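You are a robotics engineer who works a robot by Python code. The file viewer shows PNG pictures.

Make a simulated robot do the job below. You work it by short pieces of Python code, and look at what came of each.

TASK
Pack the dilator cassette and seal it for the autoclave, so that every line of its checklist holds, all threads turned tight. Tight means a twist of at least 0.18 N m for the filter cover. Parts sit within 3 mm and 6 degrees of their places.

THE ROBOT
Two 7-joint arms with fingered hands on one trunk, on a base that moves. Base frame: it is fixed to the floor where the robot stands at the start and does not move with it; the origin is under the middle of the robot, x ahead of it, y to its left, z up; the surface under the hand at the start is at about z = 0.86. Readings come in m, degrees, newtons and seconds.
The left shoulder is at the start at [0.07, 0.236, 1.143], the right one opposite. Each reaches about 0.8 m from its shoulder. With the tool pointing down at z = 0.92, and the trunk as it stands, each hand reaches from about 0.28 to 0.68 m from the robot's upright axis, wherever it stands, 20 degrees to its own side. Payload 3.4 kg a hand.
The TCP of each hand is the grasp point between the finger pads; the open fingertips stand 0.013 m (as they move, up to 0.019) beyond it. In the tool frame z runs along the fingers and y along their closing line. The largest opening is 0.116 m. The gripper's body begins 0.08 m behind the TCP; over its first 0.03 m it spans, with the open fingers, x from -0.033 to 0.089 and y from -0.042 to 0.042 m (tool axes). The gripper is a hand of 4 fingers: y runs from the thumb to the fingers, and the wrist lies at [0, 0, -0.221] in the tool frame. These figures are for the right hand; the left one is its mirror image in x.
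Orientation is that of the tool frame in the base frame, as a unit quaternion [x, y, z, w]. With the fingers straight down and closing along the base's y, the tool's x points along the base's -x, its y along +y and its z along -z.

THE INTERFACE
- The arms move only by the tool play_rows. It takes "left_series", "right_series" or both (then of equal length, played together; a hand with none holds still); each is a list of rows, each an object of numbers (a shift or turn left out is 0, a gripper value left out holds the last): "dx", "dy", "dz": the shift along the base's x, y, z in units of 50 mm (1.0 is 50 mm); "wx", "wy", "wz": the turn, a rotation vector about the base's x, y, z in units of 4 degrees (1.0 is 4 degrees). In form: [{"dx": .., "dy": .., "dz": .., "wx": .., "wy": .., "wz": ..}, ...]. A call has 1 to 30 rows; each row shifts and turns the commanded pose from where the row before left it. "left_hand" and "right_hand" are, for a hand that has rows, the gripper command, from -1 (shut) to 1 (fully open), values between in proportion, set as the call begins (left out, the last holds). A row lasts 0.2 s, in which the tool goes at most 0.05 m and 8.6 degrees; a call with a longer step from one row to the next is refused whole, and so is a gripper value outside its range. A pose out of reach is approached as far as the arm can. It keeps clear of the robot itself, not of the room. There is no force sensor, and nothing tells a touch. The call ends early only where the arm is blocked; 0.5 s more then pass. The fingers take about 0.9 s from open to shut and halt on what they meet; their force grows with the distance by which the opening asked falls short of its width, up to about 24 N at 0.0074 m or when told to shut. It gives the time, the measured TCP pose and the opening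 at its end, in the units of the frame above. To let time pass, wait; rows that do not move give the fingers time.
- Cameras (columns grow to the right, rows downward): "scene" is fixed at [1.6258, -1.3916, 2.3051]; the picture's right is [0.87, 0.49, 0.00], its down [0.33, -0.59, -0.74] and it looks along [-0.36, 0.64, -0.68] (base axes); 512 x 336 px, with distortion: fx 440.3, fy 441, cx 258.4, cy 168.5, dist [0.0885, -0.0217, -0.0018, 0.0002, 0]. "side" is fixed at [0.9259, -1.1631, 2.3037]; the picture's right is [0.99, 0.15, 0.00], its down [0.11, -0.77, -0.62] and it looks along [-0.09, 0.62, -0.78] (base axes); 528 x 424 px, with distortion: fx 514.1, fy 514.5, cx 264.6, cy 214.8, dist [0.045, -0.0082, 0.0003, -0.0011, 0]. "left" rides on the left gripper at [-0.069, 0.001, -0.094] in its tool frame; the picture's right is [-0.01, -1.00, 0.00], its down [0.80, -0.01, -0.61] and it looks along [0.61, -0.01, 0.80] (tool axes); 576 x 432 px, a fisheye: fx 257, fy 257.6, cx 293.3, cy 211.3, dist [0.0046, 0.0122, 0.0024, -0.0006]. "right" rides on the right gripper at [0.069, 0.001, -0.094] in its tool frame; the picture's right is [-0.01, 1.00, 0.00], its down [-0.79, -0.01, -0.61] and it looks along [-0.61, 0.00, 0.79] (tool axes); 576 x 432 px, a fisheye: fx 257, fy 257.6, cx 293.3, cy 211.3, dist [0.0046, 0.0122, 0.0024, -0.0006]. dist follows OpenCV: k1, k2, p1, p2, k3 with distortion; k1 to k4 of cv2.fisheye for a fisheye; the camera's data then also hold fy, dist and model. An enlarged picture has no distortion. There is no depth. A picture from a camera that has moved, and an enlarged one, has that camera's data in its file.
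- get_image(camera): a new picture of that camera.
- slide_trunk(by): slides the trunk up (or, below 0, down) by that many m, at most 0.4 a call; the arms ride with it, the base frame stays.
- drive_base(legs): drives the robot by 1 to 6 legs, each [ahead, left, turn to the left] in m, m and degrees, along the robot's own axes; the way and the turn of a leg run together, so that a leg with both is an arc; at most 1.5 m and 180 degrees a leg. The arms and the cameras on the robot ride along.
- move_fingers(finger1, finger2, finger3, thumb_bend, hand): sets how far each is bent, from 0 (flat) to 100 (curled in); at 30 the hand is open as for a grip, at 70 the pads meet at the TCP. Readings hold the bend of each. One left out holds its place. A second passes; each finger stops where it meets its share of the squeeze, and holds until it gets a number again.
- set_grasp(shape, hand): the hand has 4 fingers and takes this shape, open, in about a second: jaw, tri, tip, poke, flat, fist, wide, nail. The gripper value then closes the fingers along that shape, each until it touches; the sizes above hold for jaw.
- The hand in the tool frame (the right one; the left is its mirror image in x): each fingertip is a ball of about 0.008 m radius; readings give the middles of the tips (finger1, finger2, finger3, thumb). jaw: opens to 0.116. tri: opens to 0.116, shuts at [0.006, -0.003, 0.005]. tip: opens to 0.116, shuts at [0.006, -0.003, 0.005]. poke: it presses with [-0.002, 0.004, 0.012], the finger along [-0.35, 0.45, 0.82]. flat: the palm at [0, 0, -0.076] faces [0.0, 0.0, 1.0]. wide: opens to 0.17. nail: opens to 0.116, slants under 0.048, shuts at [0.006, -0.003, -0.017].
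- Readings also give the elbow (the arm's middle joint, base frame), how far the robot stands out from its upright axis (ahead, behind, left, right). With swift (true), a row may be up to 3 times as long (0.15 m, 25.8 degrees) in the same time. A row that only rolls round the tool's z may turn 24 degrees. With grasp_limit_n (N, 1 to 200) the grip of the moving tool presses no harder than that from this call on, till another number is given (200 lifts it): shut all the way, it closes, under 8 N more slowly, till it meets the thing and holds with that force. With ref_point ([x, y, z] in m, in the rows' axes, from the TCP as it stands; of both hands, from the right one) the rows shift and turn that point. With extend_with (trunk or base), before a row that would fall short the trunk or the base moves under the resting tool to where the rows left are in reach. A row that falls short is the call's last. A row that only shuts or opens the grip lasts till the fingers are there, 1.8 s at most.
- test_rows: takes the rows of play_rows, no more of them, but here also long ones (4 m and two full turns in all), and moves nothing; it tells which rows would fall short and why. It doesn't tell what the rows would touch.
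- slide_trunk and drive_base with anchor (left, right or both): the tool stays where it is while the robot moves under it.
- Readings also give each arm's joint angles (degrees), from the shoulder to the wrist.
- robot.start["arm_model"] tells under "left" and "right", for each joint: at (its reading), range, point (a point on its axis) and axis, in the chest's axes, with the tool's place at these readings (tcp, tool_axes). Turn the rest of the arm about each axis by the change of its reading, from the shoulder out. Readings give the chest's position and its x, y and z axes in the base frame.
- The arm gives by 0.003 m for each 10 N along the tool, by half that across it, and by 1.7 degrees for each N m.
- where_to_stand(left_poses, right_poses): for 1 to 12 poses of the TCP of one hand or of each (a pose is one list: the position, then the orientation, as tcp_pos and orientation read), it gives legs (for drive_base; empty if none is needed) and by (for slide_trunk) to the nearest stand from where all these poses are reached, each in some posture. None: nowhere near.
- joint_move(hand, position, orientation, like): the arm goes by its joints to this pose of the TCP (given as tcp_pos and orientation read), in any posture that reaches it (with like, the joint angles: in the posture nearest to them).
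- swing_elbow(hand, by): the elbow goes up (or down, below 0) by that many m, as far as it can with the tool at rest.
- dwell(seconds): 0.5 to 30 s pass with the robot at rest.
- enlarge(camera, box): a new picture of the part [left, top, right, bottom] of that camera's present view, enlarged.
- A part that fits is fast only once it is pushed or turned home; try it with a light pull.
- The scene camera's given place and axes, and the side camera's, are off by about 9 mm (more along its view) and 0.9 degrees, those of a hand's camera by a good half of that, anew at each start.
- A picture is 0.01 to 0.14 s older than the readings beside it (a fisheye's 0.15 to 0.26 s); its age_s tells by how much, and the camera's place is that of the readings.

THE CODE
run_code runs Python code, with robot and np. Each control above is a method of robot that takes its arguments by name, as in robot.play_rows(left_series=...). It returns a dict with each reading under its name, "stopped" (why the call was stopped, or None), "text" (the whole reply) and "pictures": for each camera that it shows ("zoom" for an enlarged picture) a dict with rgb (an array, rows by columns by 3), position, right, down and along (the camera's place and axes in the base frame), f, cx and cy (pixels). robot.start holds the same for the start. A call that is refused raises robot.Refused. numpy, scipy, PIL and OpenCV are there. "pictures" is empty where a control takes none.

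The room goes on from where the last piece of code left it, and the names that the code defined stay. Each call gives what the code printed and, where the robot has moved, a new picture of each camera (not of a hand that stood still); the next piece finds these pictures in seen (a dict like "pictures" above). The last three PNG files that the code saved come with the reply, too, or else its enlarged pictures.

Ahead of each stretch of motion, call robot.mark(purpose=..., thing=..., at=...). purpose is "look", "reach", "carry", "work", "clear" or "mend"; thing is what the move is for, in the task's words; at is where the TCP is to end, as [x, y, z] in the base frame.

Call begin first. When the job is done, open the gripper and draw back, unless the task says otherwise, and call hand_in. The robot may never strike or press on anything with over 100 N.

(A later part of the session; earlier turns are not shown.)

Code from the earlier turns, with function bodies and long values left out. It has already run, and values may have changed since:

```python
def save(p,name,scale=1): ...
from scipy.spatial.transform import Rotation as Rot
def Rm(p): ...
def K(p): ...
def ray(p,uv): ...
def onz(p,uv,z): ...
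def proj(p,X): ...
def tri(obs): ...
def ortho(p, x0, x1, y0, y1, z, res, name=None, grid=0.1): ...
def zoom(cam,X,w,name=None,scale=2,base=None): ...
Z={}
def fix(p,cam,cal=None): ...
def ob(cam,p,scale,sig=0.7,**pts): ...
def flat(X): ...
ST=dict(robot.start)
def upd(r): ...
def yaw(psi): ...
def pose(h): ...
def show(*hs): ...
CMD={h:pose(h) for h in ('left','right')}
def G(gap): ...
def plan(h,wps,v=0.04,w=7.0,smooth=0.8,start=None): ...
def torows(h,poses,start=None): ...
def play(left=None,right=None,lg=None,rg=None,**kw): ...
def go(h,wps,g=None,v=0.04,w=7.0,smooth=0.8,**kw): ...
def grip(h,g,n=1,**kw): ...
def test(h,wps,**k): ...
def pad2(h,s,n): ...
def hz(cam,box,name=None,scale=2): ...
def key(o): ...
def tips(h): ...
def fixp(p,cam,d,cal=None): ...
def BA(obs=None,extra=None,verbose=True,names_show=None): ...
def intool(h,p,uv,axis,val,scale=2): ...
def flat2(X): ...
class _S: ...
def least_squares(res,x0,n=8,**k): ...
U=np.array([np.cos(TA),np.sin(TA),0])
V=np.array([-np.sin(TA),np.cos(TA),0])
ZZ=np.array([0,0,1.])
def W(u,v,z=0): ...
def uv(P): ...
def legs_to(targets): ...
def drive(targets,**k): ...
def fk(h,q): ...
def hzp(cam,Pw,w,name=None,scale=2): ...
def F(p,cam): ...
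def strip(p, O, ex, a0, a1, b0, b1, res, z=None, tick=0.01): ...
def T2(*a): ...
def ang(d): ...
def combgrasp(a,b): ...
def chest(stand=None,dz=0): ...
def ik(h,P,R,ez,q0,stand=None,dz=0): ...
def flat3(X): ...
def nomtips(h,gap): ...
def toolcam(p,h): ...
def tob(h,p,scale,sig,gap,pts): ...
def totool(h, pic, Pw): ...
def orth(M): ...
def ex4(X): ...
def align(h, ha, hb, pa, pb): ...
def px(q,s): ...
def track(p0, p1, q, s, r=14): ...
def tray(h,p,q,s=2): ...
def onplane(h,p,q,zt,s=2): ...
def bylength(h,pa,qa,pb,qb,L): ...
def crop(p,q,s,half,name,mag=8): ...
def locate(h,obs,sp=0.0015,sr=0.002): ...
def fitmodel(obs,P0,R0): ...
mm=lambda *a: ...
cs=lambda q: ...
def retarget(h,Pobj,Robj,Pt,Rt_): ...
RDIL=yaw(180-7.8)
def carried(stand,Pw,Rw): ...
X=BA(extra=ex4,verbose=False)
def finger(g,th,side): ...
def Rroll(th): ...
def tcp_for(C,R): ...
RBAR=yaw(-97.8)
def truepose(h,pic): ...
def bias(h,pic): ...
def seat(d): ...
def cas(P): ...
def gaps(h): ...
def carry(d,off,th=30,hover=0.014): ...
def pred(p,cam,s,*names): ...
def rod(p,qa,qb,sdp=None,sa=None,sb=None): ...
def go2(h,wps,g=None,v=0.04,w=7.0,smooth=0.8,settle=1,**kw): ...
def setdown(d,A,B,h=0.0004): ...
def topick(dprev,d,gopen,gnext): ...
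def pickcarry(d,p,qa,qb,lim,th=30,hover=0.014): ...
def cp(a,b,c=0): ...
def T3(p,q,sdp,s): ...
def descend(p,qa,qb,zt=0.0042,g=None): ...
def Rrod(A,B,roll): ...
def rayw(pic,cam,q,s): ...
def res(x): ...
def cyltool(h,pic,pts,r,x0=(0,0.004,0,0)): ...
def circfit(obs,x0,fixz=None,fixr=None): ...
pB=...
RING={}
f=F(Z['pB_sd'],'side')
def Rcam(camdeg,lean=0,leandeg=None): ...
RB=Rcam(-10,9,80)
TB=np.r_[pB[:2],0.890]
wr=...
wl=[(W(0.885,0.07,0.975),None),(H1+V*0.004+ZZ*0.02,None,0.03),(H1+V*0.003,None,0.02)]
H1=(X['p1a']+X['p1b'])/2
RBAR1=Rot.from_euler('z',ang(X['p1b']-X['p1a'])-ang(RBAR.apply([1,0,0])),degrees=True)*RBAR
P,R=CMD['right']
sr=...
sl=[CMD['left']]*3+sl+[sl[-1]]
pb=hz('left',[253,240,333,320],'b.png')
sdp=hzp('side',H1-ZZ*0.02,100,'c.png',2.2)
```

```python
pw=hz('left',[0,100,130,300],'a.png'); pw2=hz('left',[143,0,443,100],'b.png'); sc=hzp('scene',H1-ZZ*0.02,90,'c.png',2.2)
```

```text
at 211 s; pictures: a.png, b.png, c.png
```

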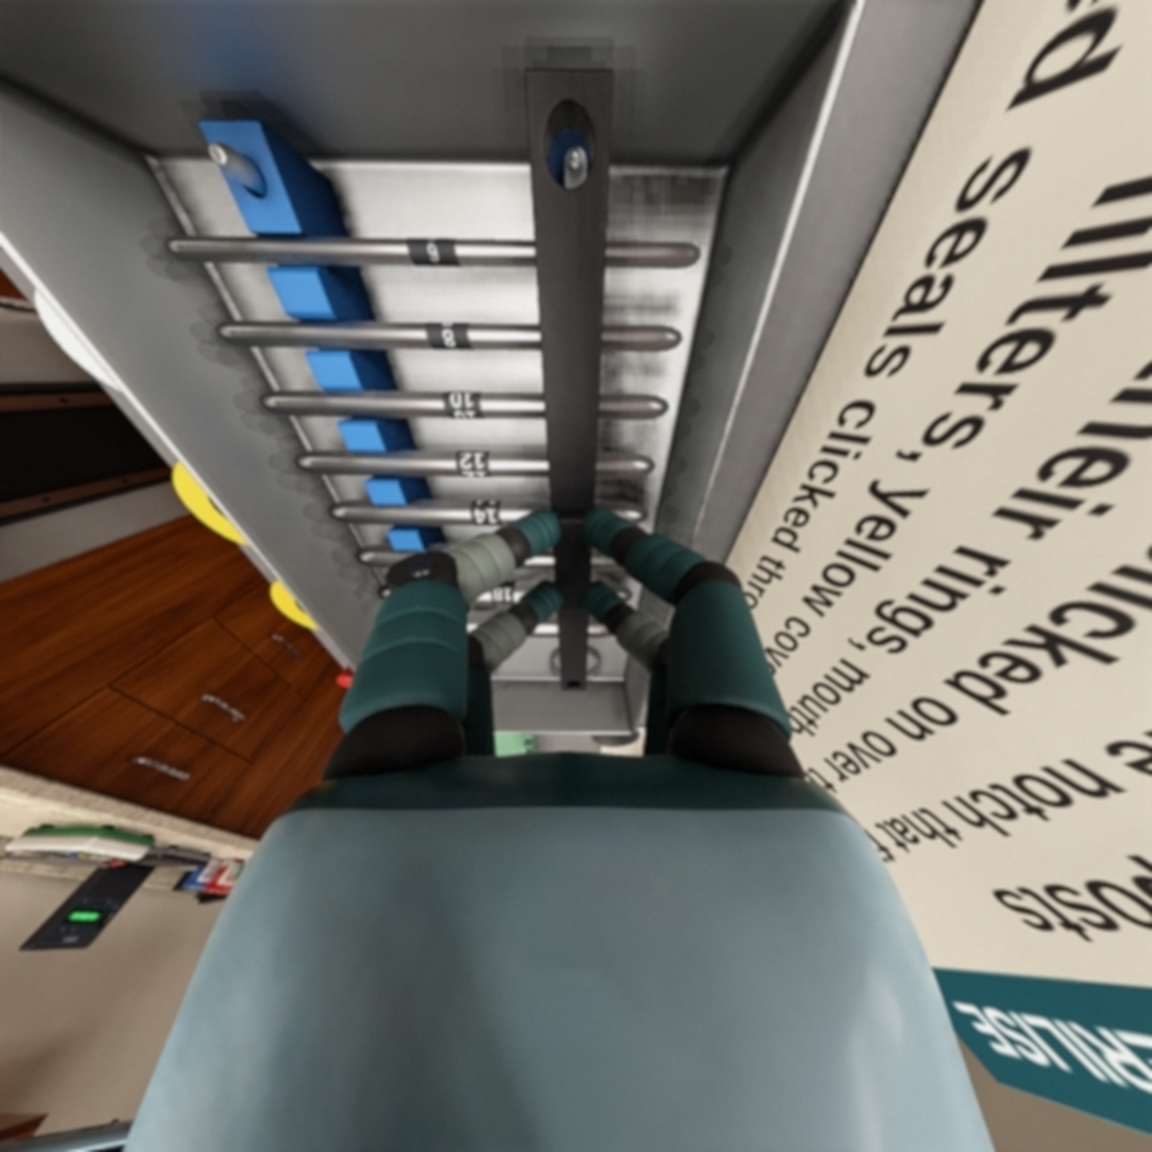

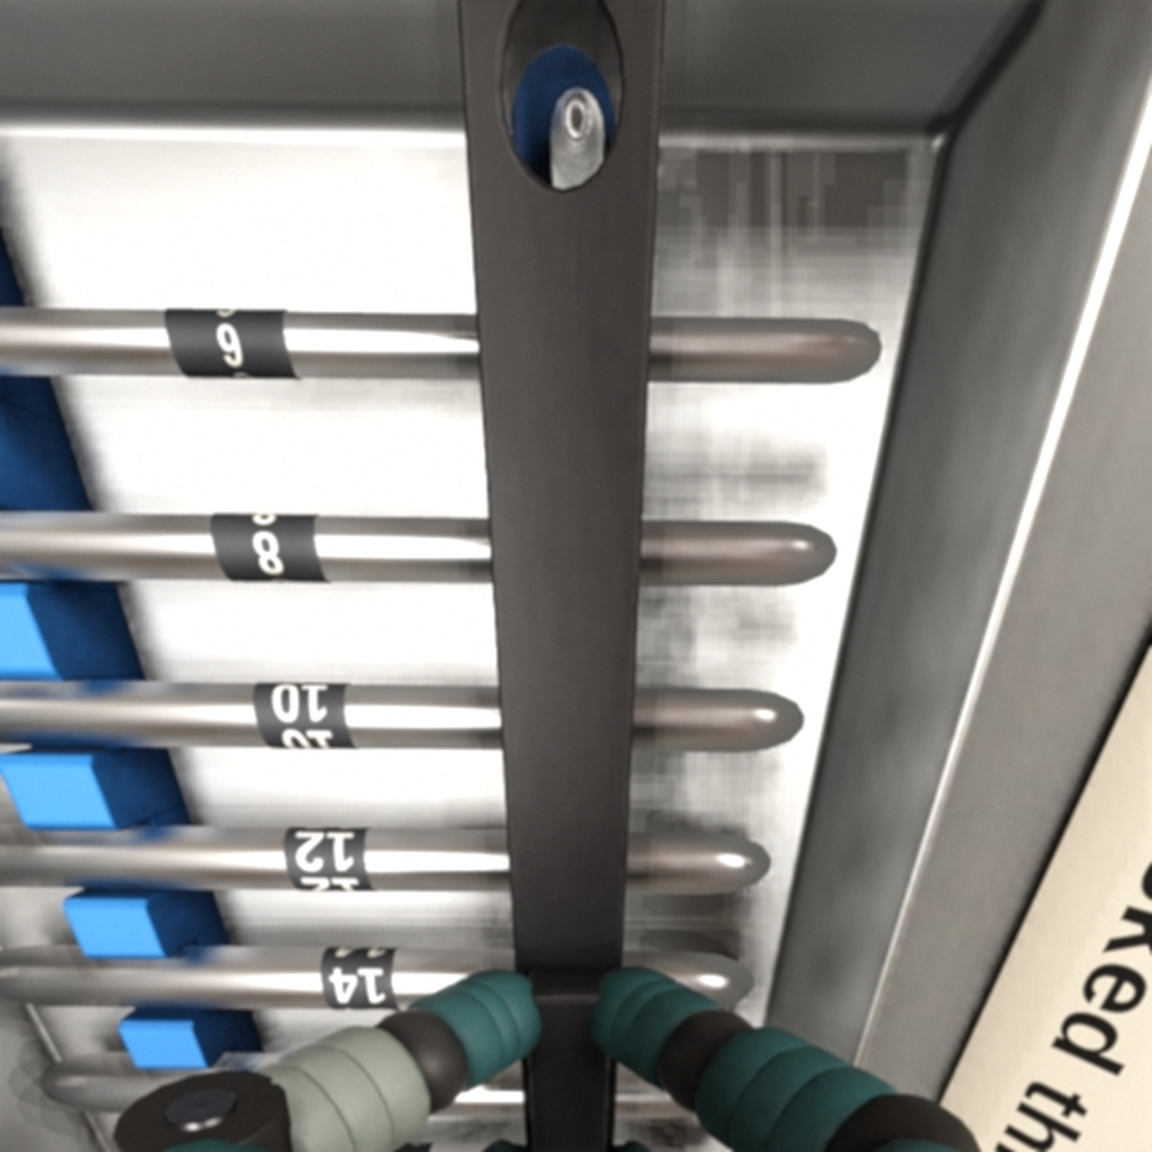

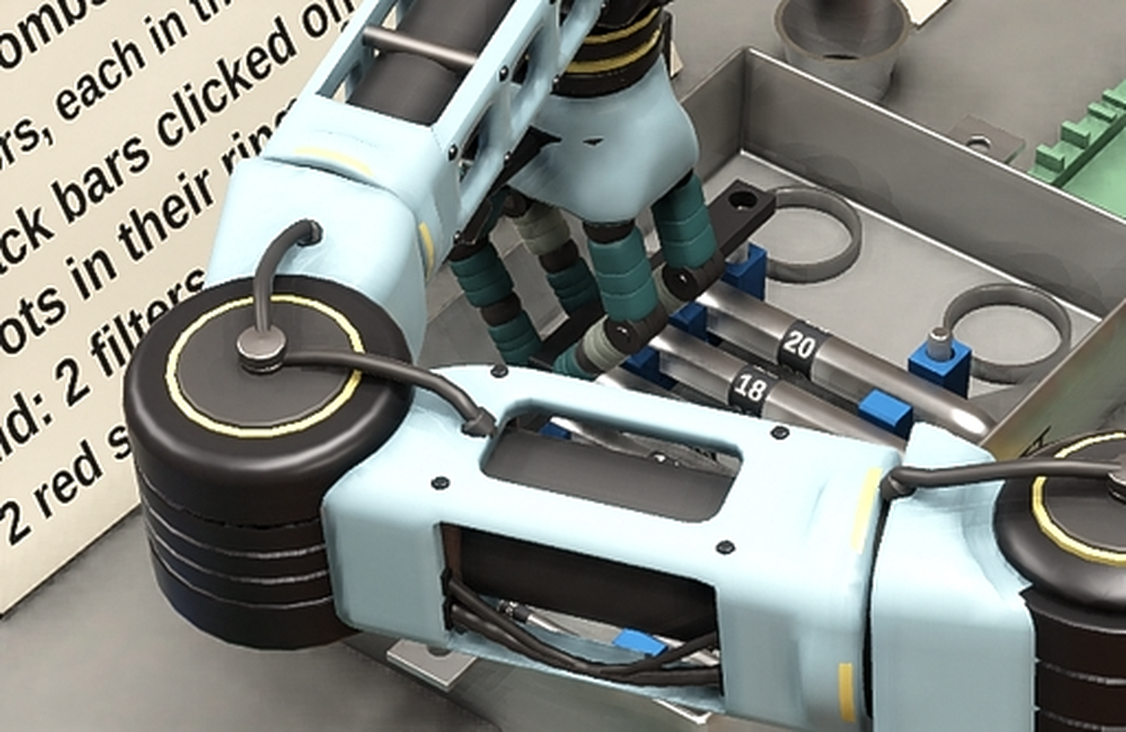

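```python
X['ring1']=W(0.8909,0.2533,0.8745); X['ring2']=W(0.9908,0.2537,0.8745)
locate('left',[(pw2,(577,118),2,X['p1a']),(pw,(217,152),2,X['p2a']),(pb,(572,766),2,X['ring1'])]); bias('left',pw)
def holes(obs,x0,L=0.2235):
    def res(x):
        A,B=x[:3],x[3:]
        return np.r_[np.concatenate([(proj(F(a,c),(A,B)[k])[0]-px(q,s))/w for k,a,c,q,s,w in obs]),(np.linalg.norm(A-B)-L)/0.0003,(A[2]-B[2])/0.002]
    x=least_squares(res,x0).x; print('holes',uv(x[:3]).round(4),uv(x[3:]).round(4),res(x).round(1)); return x[:3],x[3:]
ha,hb=holes([(0,pw,'left',(570,147),2,0.7),(1,pb,'left',(552,990),2,1.5),(0,sdp,'side',(512,737),2.2,1.5),(1,sc,'scene',(742,200),2.2,1.5)],np.r_[X['p1a'],X['p1b']]+0.0)
print(uv(X['p1a']),uv(X['p1b']))
a,b=bylength('left',pw,(570,147),pb,(552,990),0.2235); print(a,b)
Pn,Rn=align('left',ha,hb,X['p1a'],X['p1b'])
```

```text
located [-0.02 -0.01 -0.06] [ 0.3  3.  -0. ] res px [ 0.5 -0.2 -0.4  1.  -0.2 -0.1]
true-cmd (u,v,z) mm [ 0.5  1.1 -1.2] rot [-0.17 -0.02 -0.06]
holes [ 0.8943 -0.0135  0.9188] [0.8922 0.2099 0.9188] [-0.  -0.   0.  -0.  -0.1  0.1  0.3 -0.4 -0.   0. ]
[ 0.893  -0.0178  0.9027] [0.8924 0.206  0.9027]
[-0.1116  0.001   0.0113] [ 0.1119 -0.0009  0.0113]
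shift [-0.53 -4.07  0.  ] turn -0.41
at 211 s; pictures: none, as the robot has not moved
```

```python
robot.mark(purpose='carry',thing='black bar',at=[float(v_) for v_ in Pn-ZZ*0.016])
go2('left',[(Pn-ZZ*0.004,Rn,0.005),(Pn-ZZ*0.016,None,0.006)],smooth=0.5,settle=0); gaps('left')
pw=hz('left',[0,100,130,300],'a.png'); pb=hz('left',[253,250,333,330],'b.png'); sc=hzp('scene',X['p1b'],45,'c.png',2.2)
```

```text
left at [ 0.8958 -0.0292  0.9148] err mm [-0.8 -0.3 -0.7] deg [-0.26 -0.23 -0.13] gap 0.0096
gaps 6.9 7.7 mid 0.5 0.7 z [4.2 4.1 3.8 3.7] [68.0, 68.0, 68.0, 67.0]
at 212 s; pictures: scene, left, side, a.png, b.png, c.png
```

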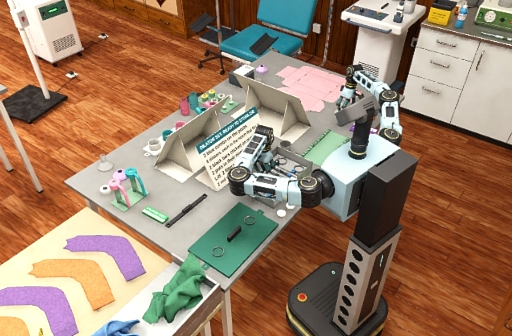

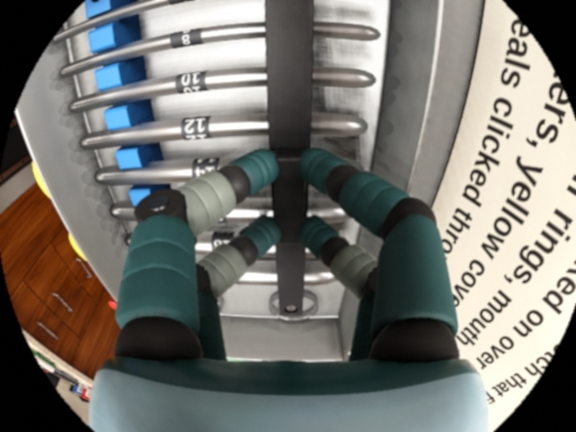

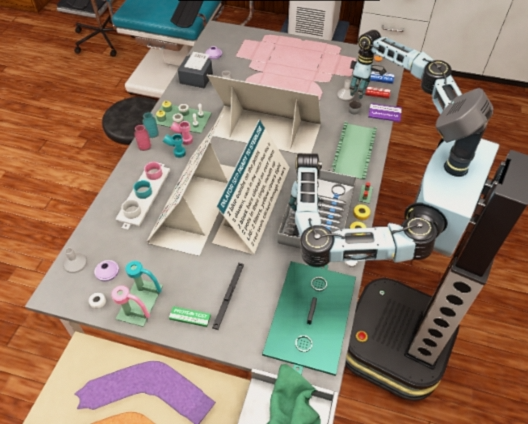

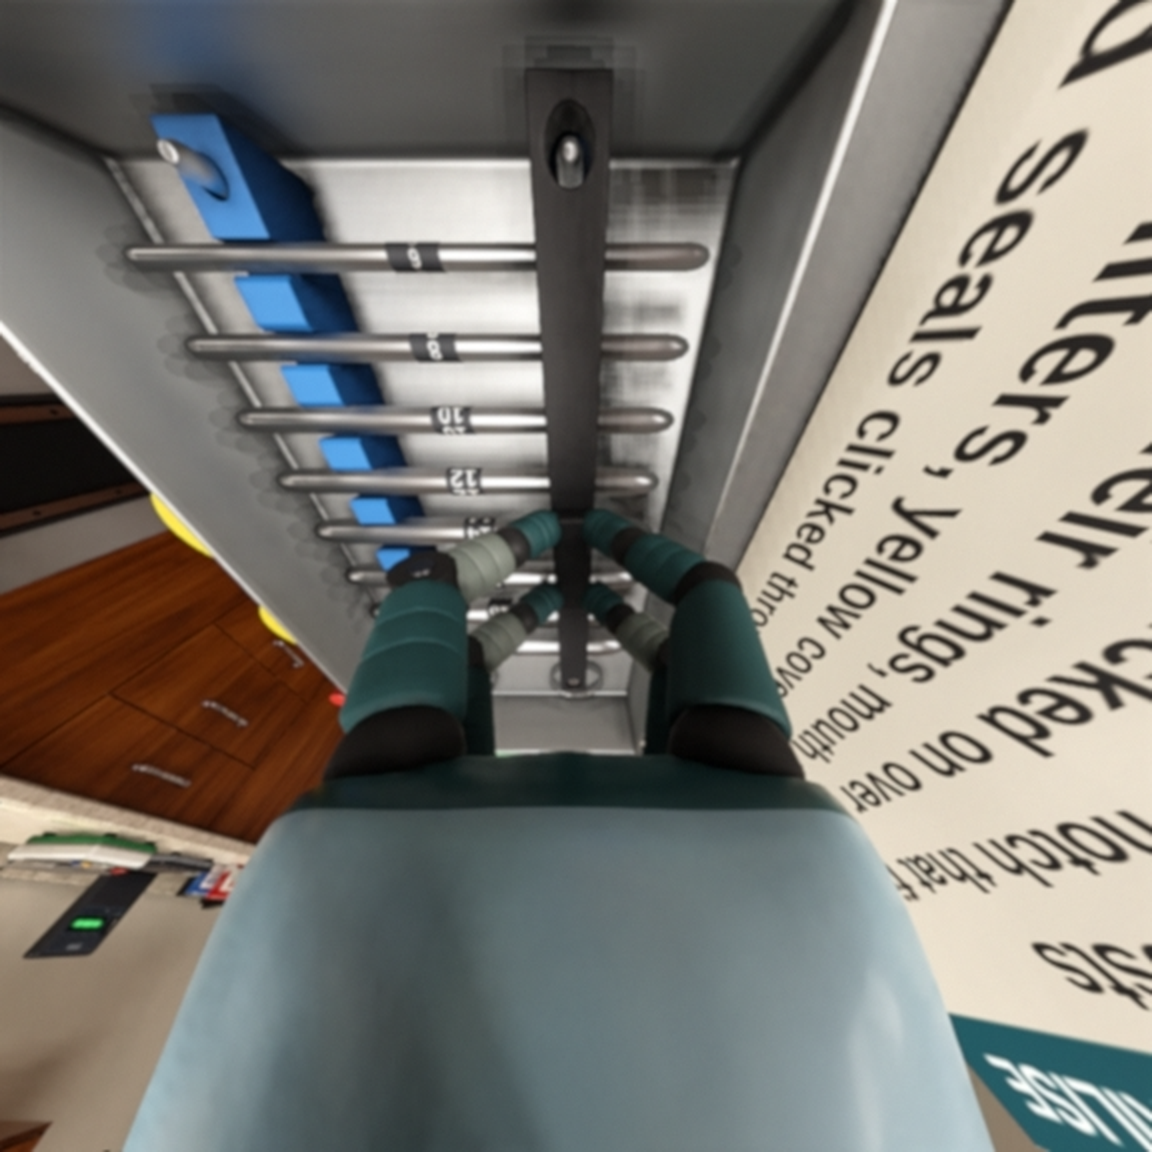

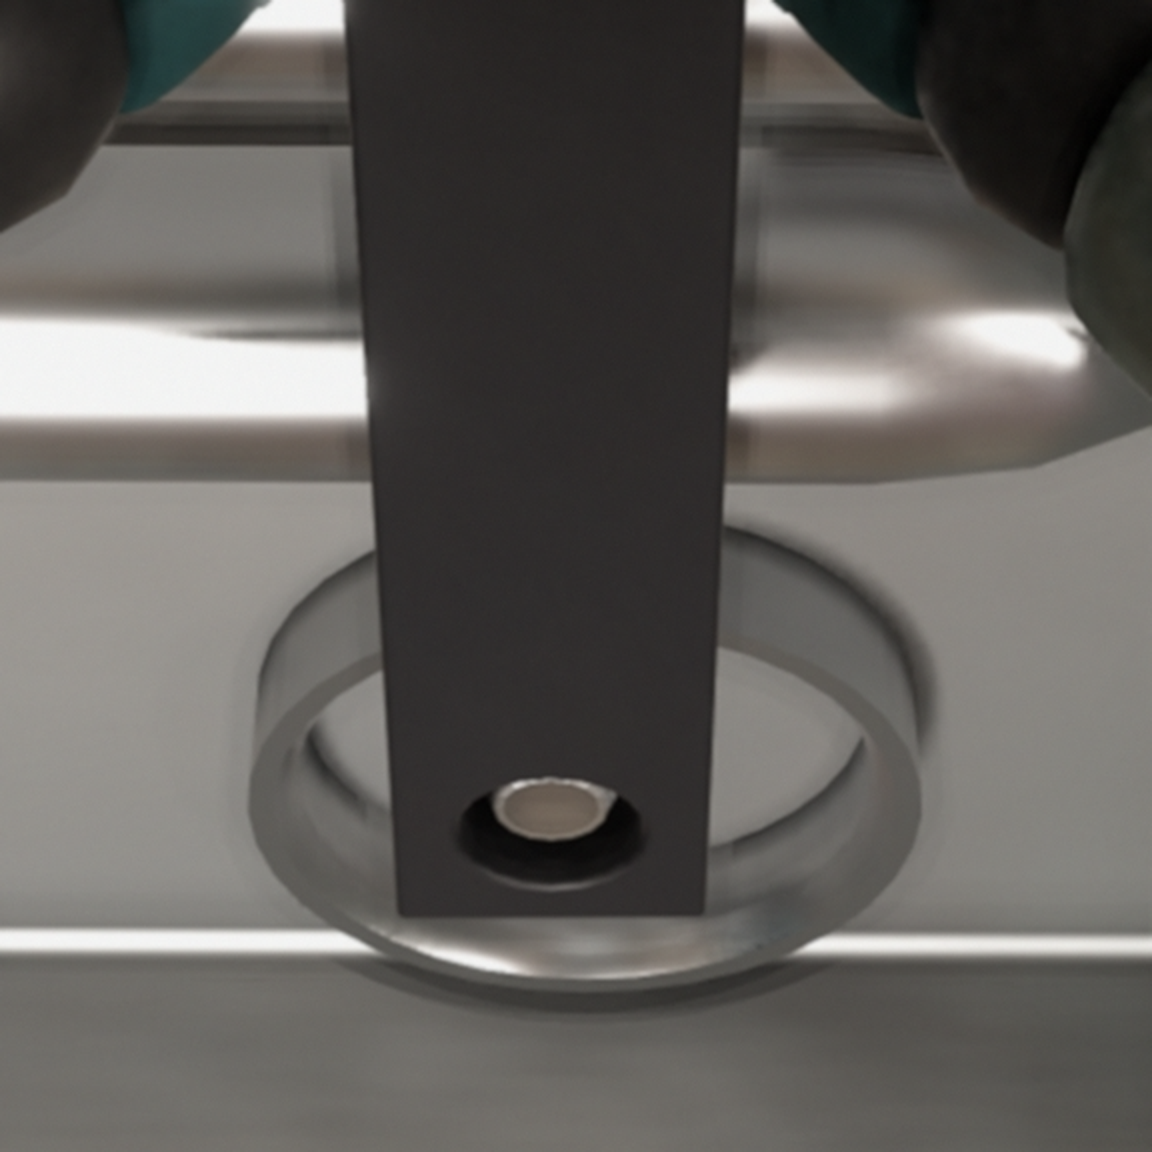

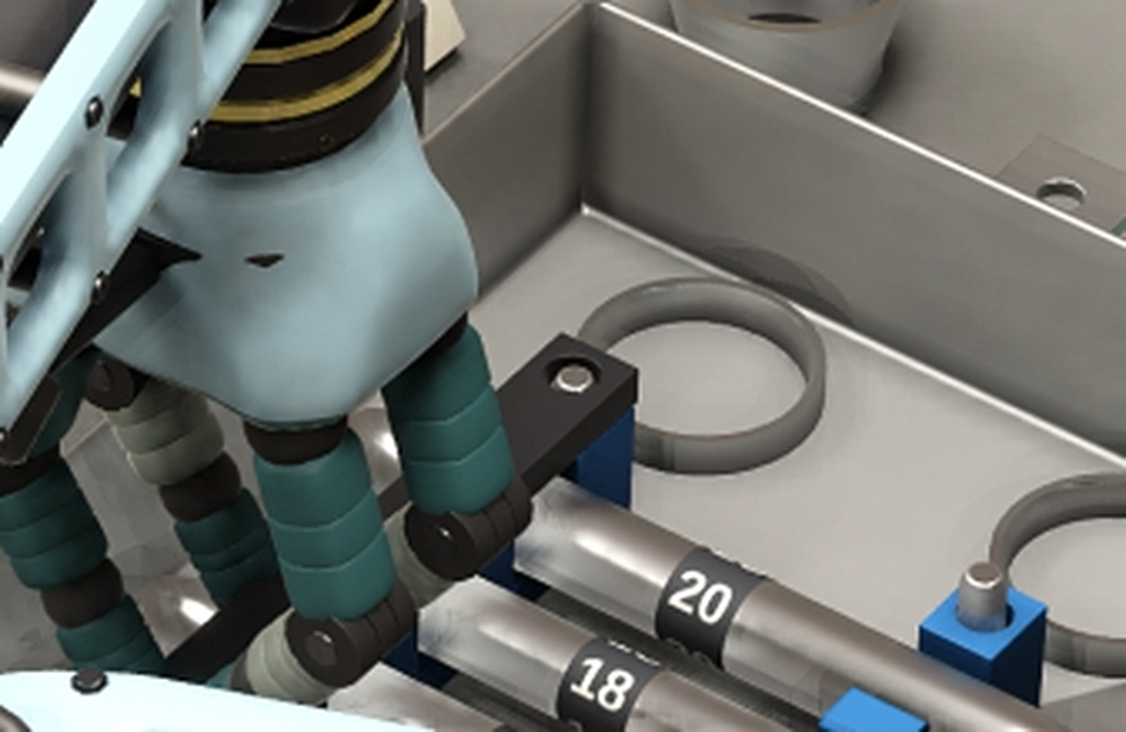

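```python
P0,R0=CMD['left']; robot.mark(purpose='work',thing='black bar',at=[float(v_) for v_ in P0-ZZ*0.009])
go2('left',[(P0-ZZ*0.009,None,0.003)],smooth=0.3,settle=0); gaps('left')
pw=hz('left',[0,100,130,300],'a.png'); pb=hz('left',[253,250,333,330],'b.png'); sc=hzp('scene',X['p1b'],45,'c.png',2.2)
```

```text
left at [ 0.898  -0.0304  0.9145] err mm [ 1.4 -1.5  8. ] deg [0.01 0.16 0.03] gap 0.0102
gaps 5.5 7.5 mid 1.2 0.8 z [4.2 4.1 3.3 4. ] [68.0, 68.0, 69.0, 67.0]
at 213 s; pictures: scene, side, a.png, b.png, c.png
```

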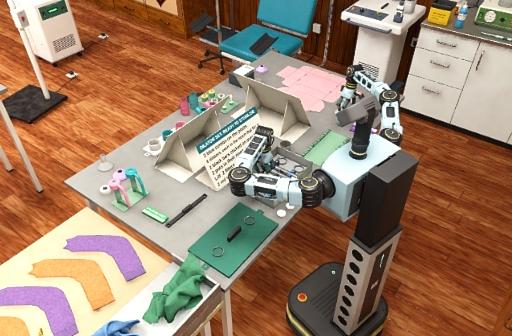

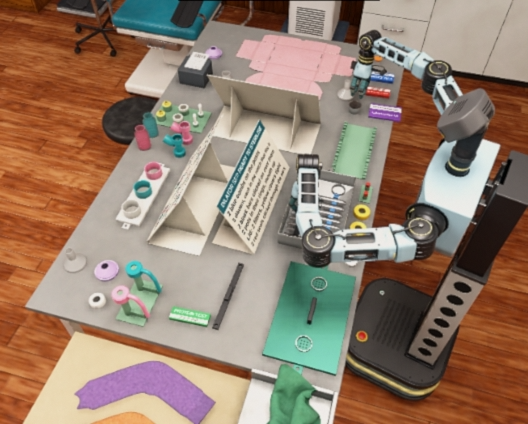

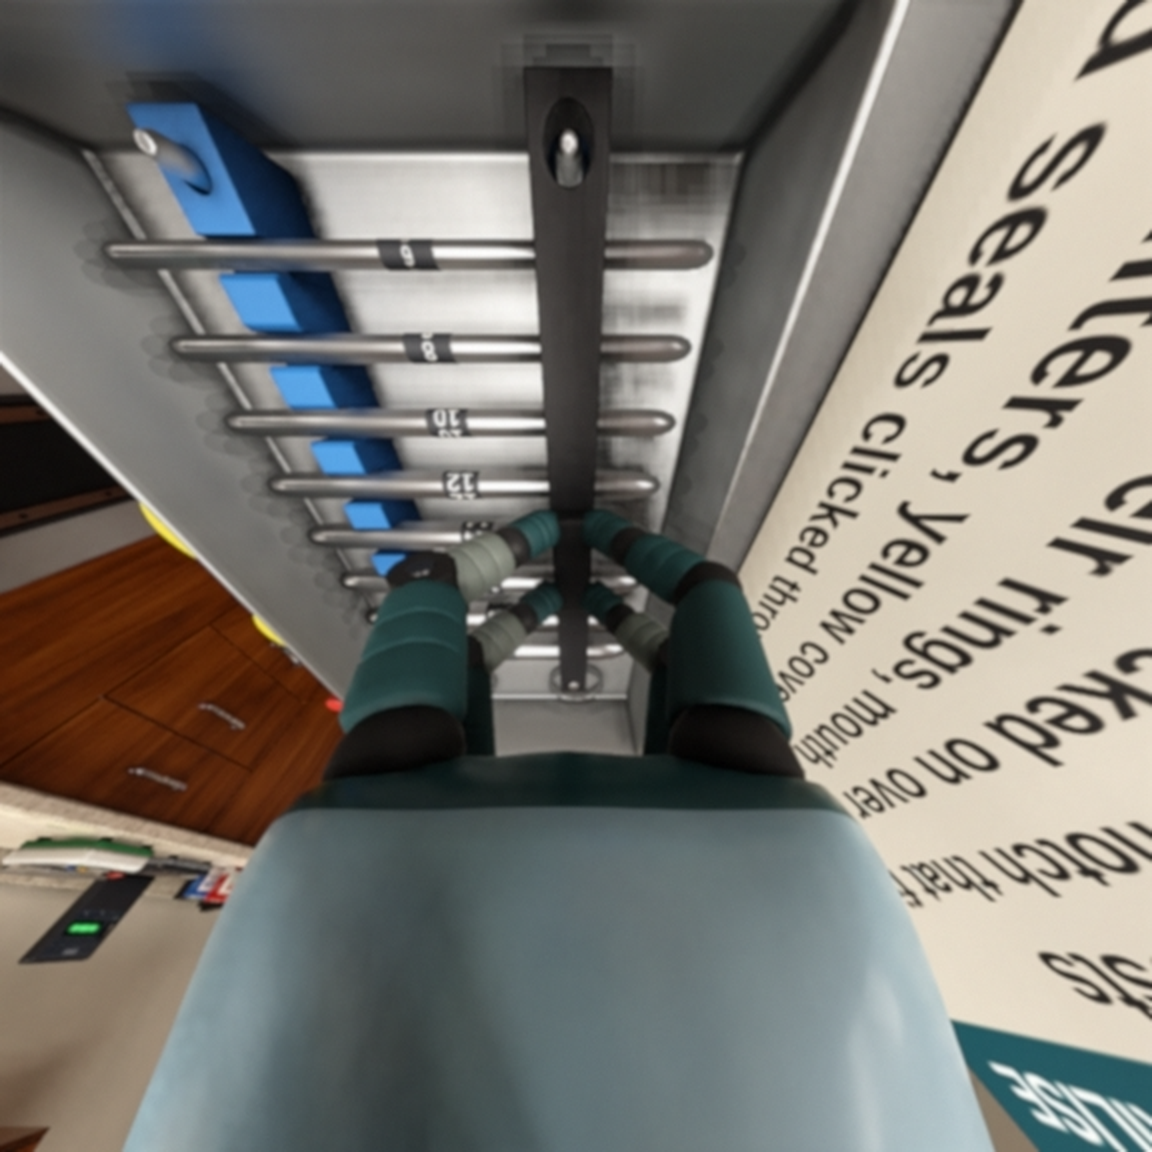

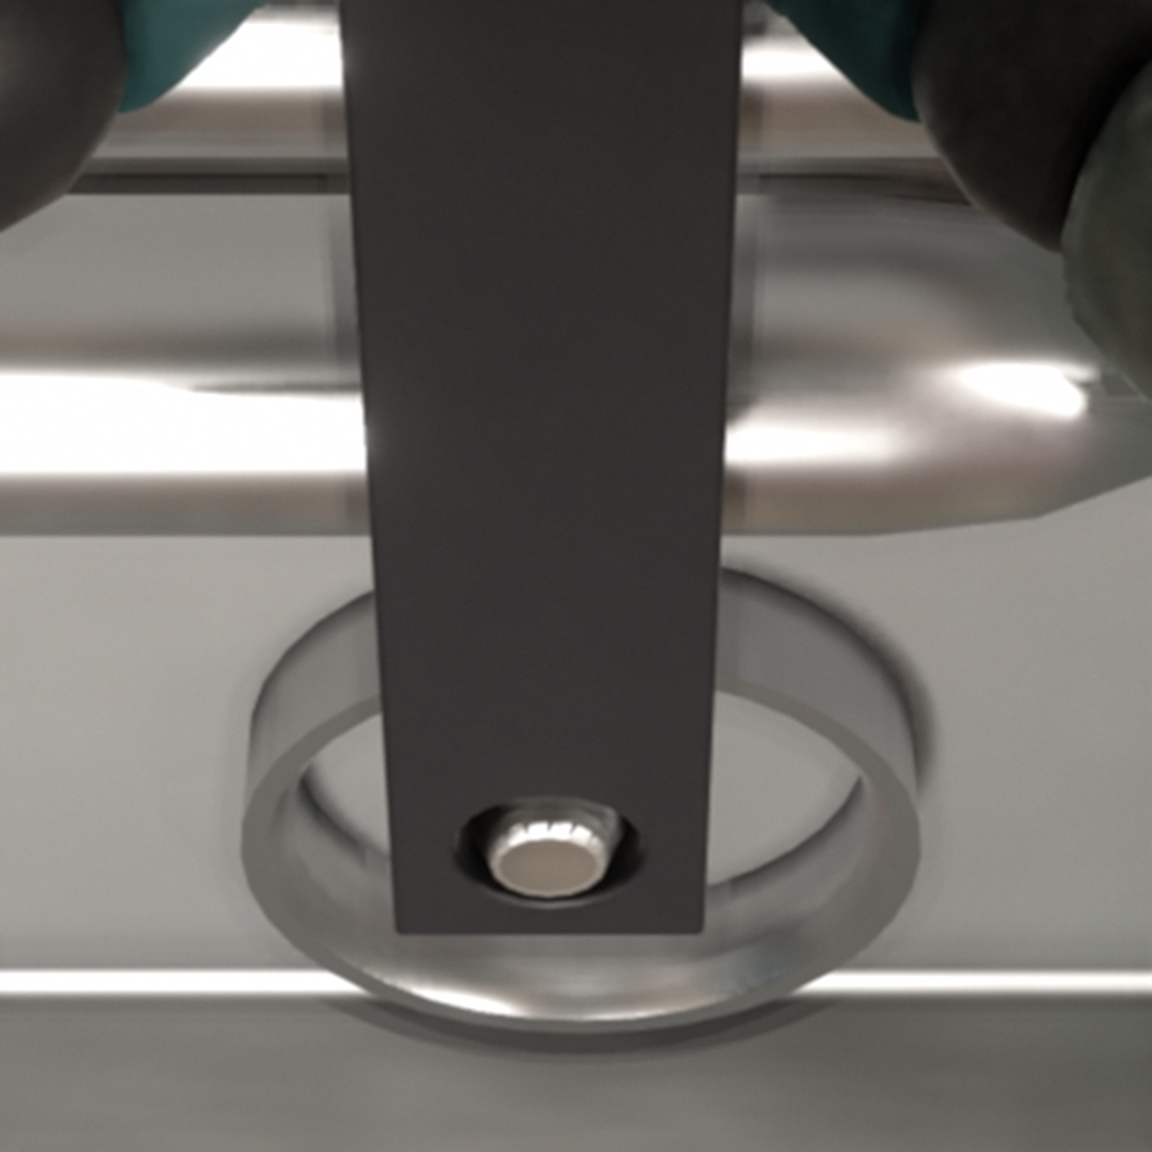

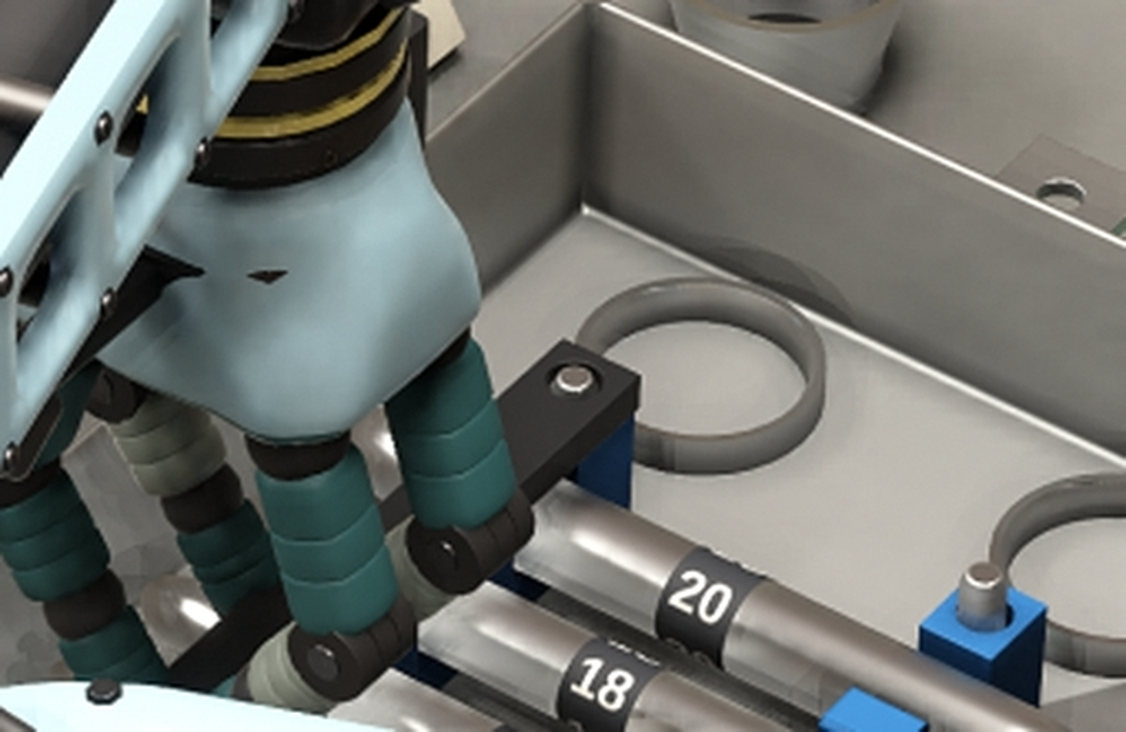

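```python
sc0=sc
robot.mark(purpose='work',thing='black bar',at=[float(v_) for v_ in P0+ZZ*0.001])
go2('left',[(P0+ZZ*0.001,None,0.005)],smooth=0.3,settle=0); gaps('left')
pw=hz('left',[0,100,130,300],'a.png'); pb=hz('left',[253,250,333,330],'b.png'); sc=hzp('scene',X['p1b'],45,'c.png',2.2)
```

```text
left at [ 0.897  -0.03    0.9131] err mm [ 0.4 -1.1 -3.4] deg [-0.35 -0.3  -0.13] gap 0.0102
gaps 5.5 7.5 mid 1.2 0.8 z [4.2 4.1 3.3 4. ] [67.0, 68.0, 69.0, 67.0]
at 214 s; pictures: scene, side, a.png, b.png, c.png
```

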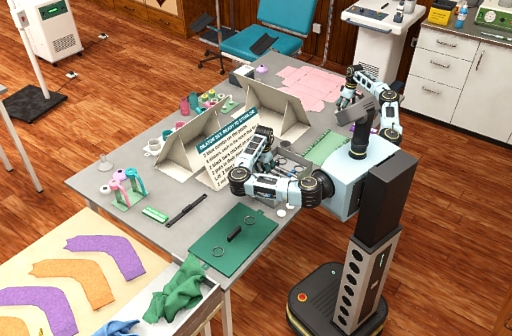

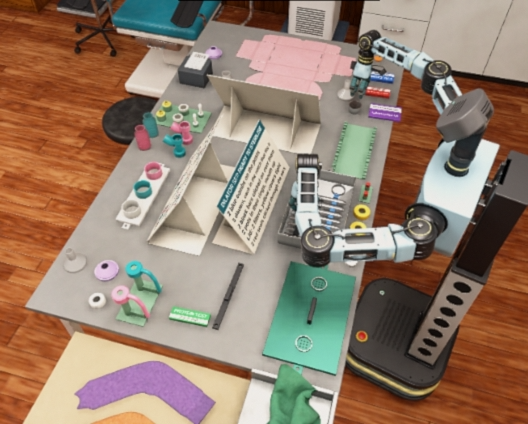

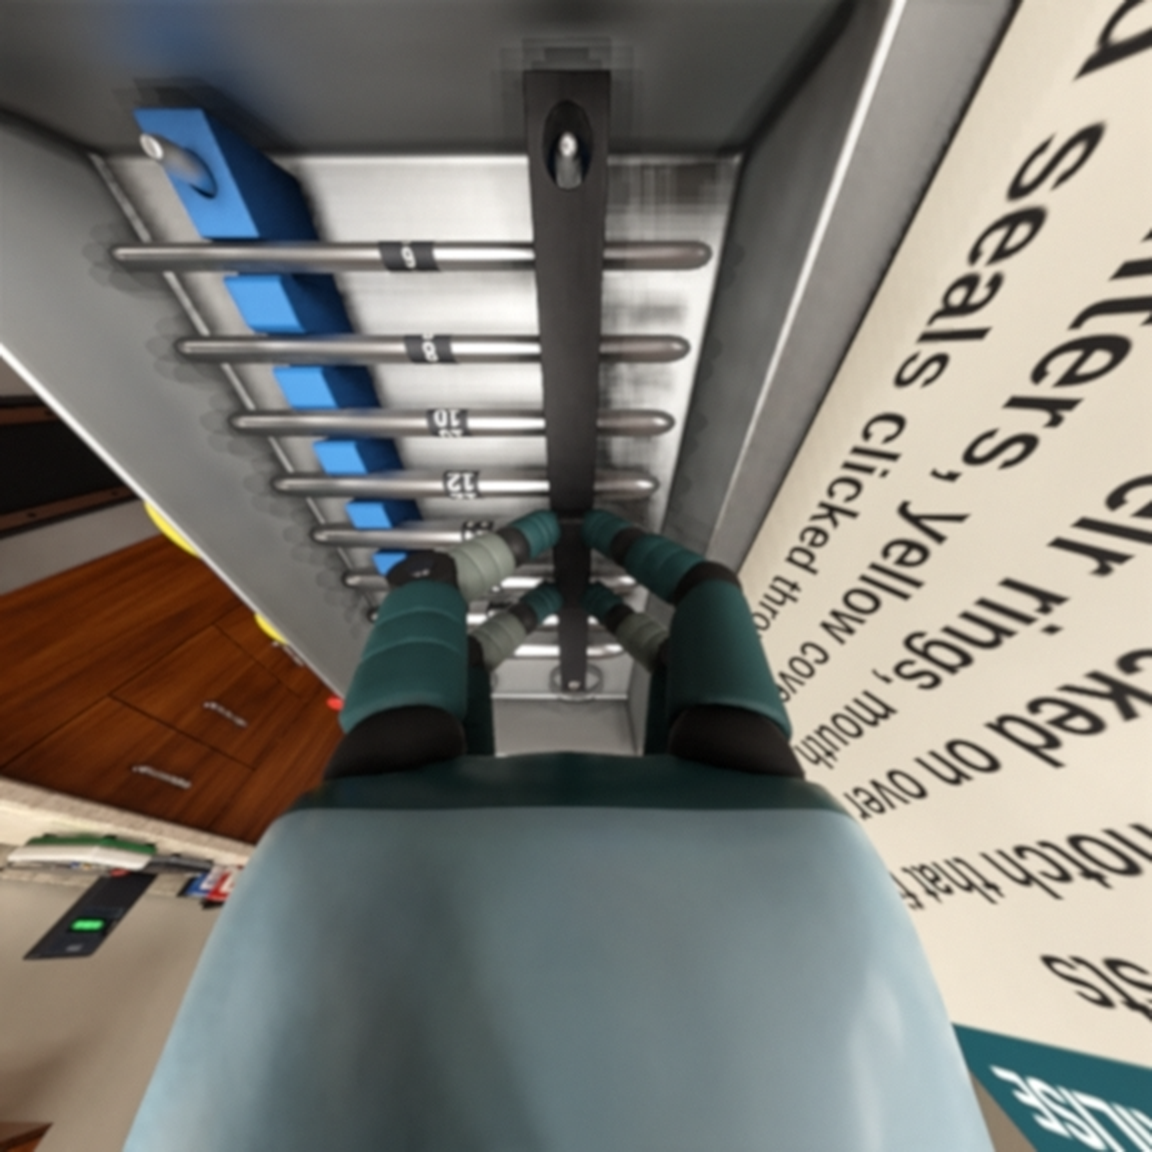

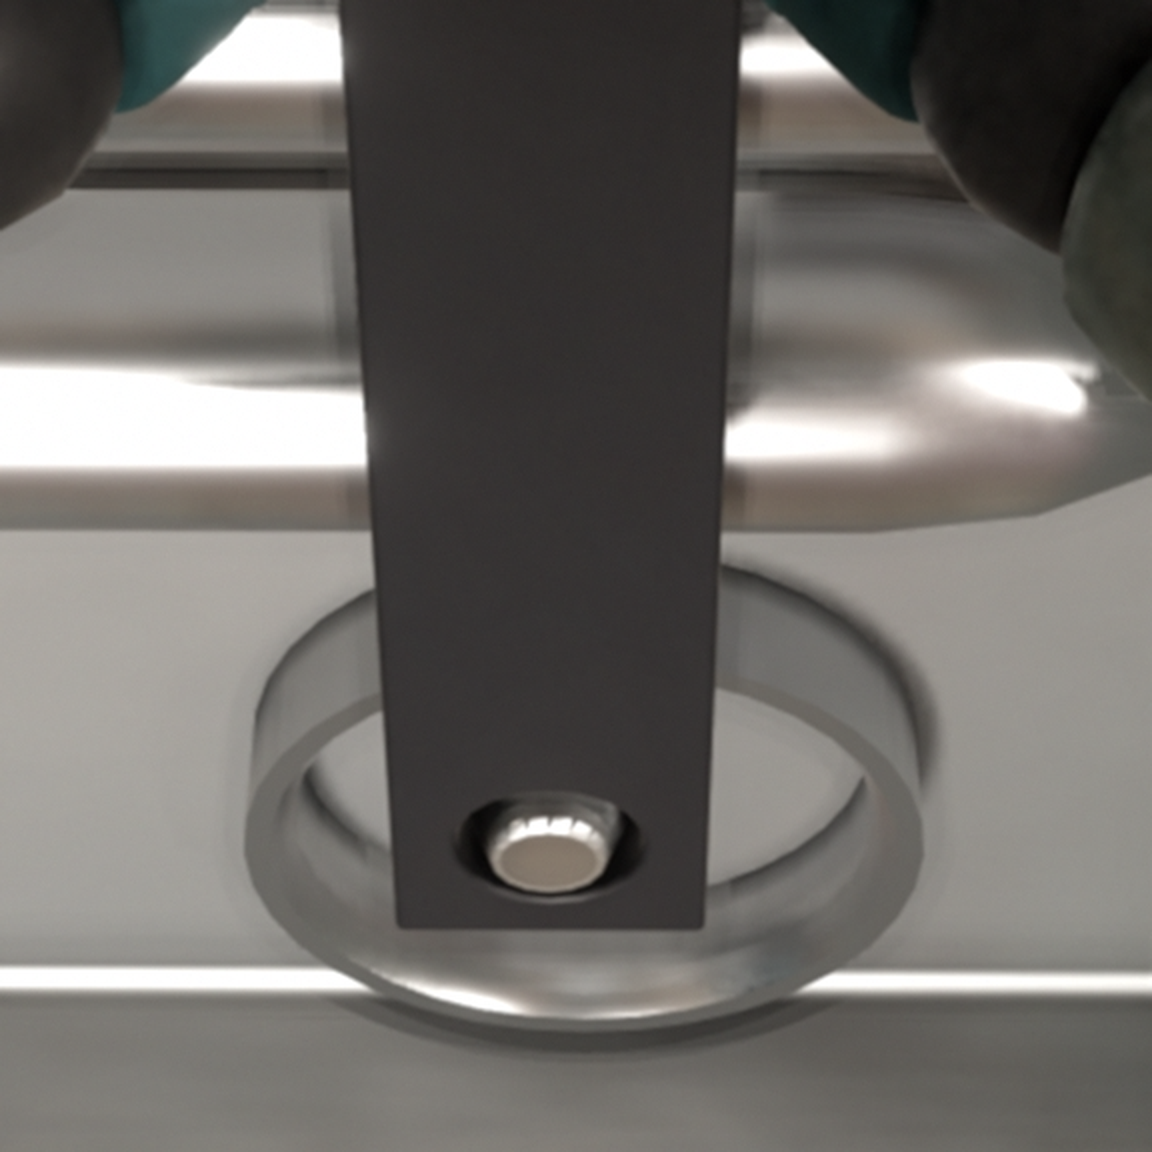

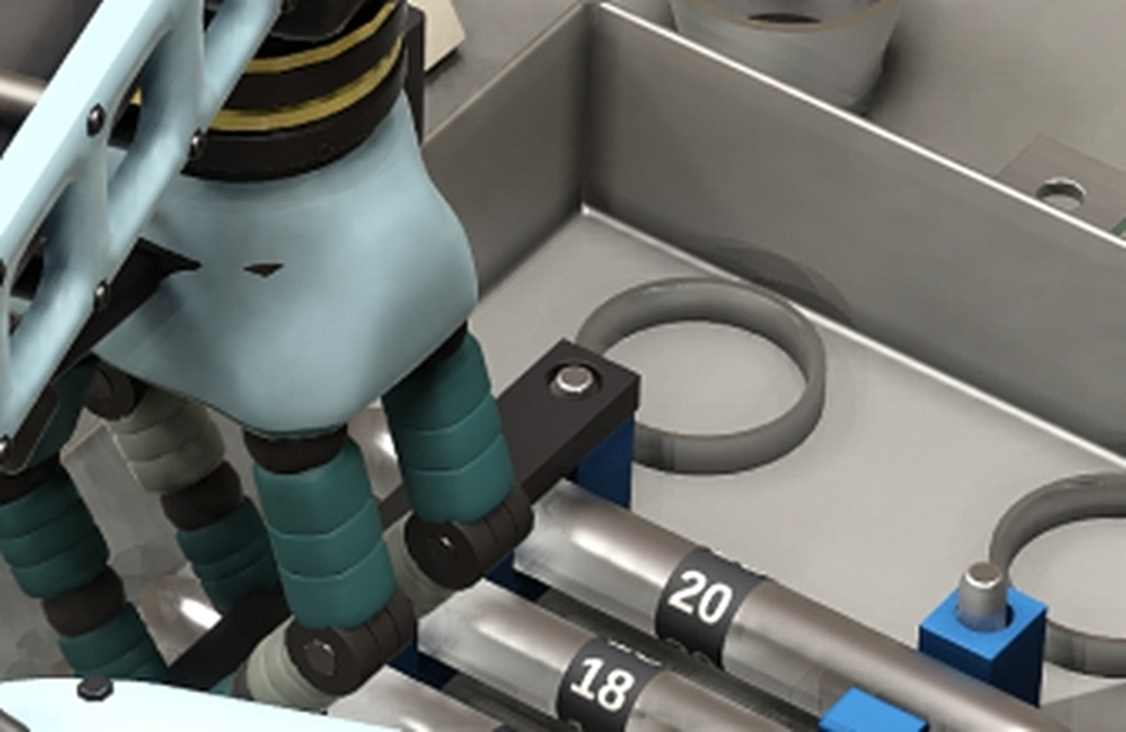

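```python
M2=(X['b2a']+X['b2b'])/2
s1=hzp('side',M2,100,'a.png',2.2); s2=hzp('scene',M2,80,'b.png',2.2)
for k in('b2a','b2b'): print(k,uv(X[k]),proj(F(s1,'side'),X[k])[0]*2.2,proj(F(s2,'scene'),X[k])[0]*2.2)
```

```text
b2a [ 0.7398 -0.3848  0.8698] [442.2841 832.3365] [312.6317 580.9698]
b2b [ 0.7442 -0.1611  0.8697] [720.6151 143.2004] [818.3337 172.1134]
at 214 s; pictures: a.png, b.png
```

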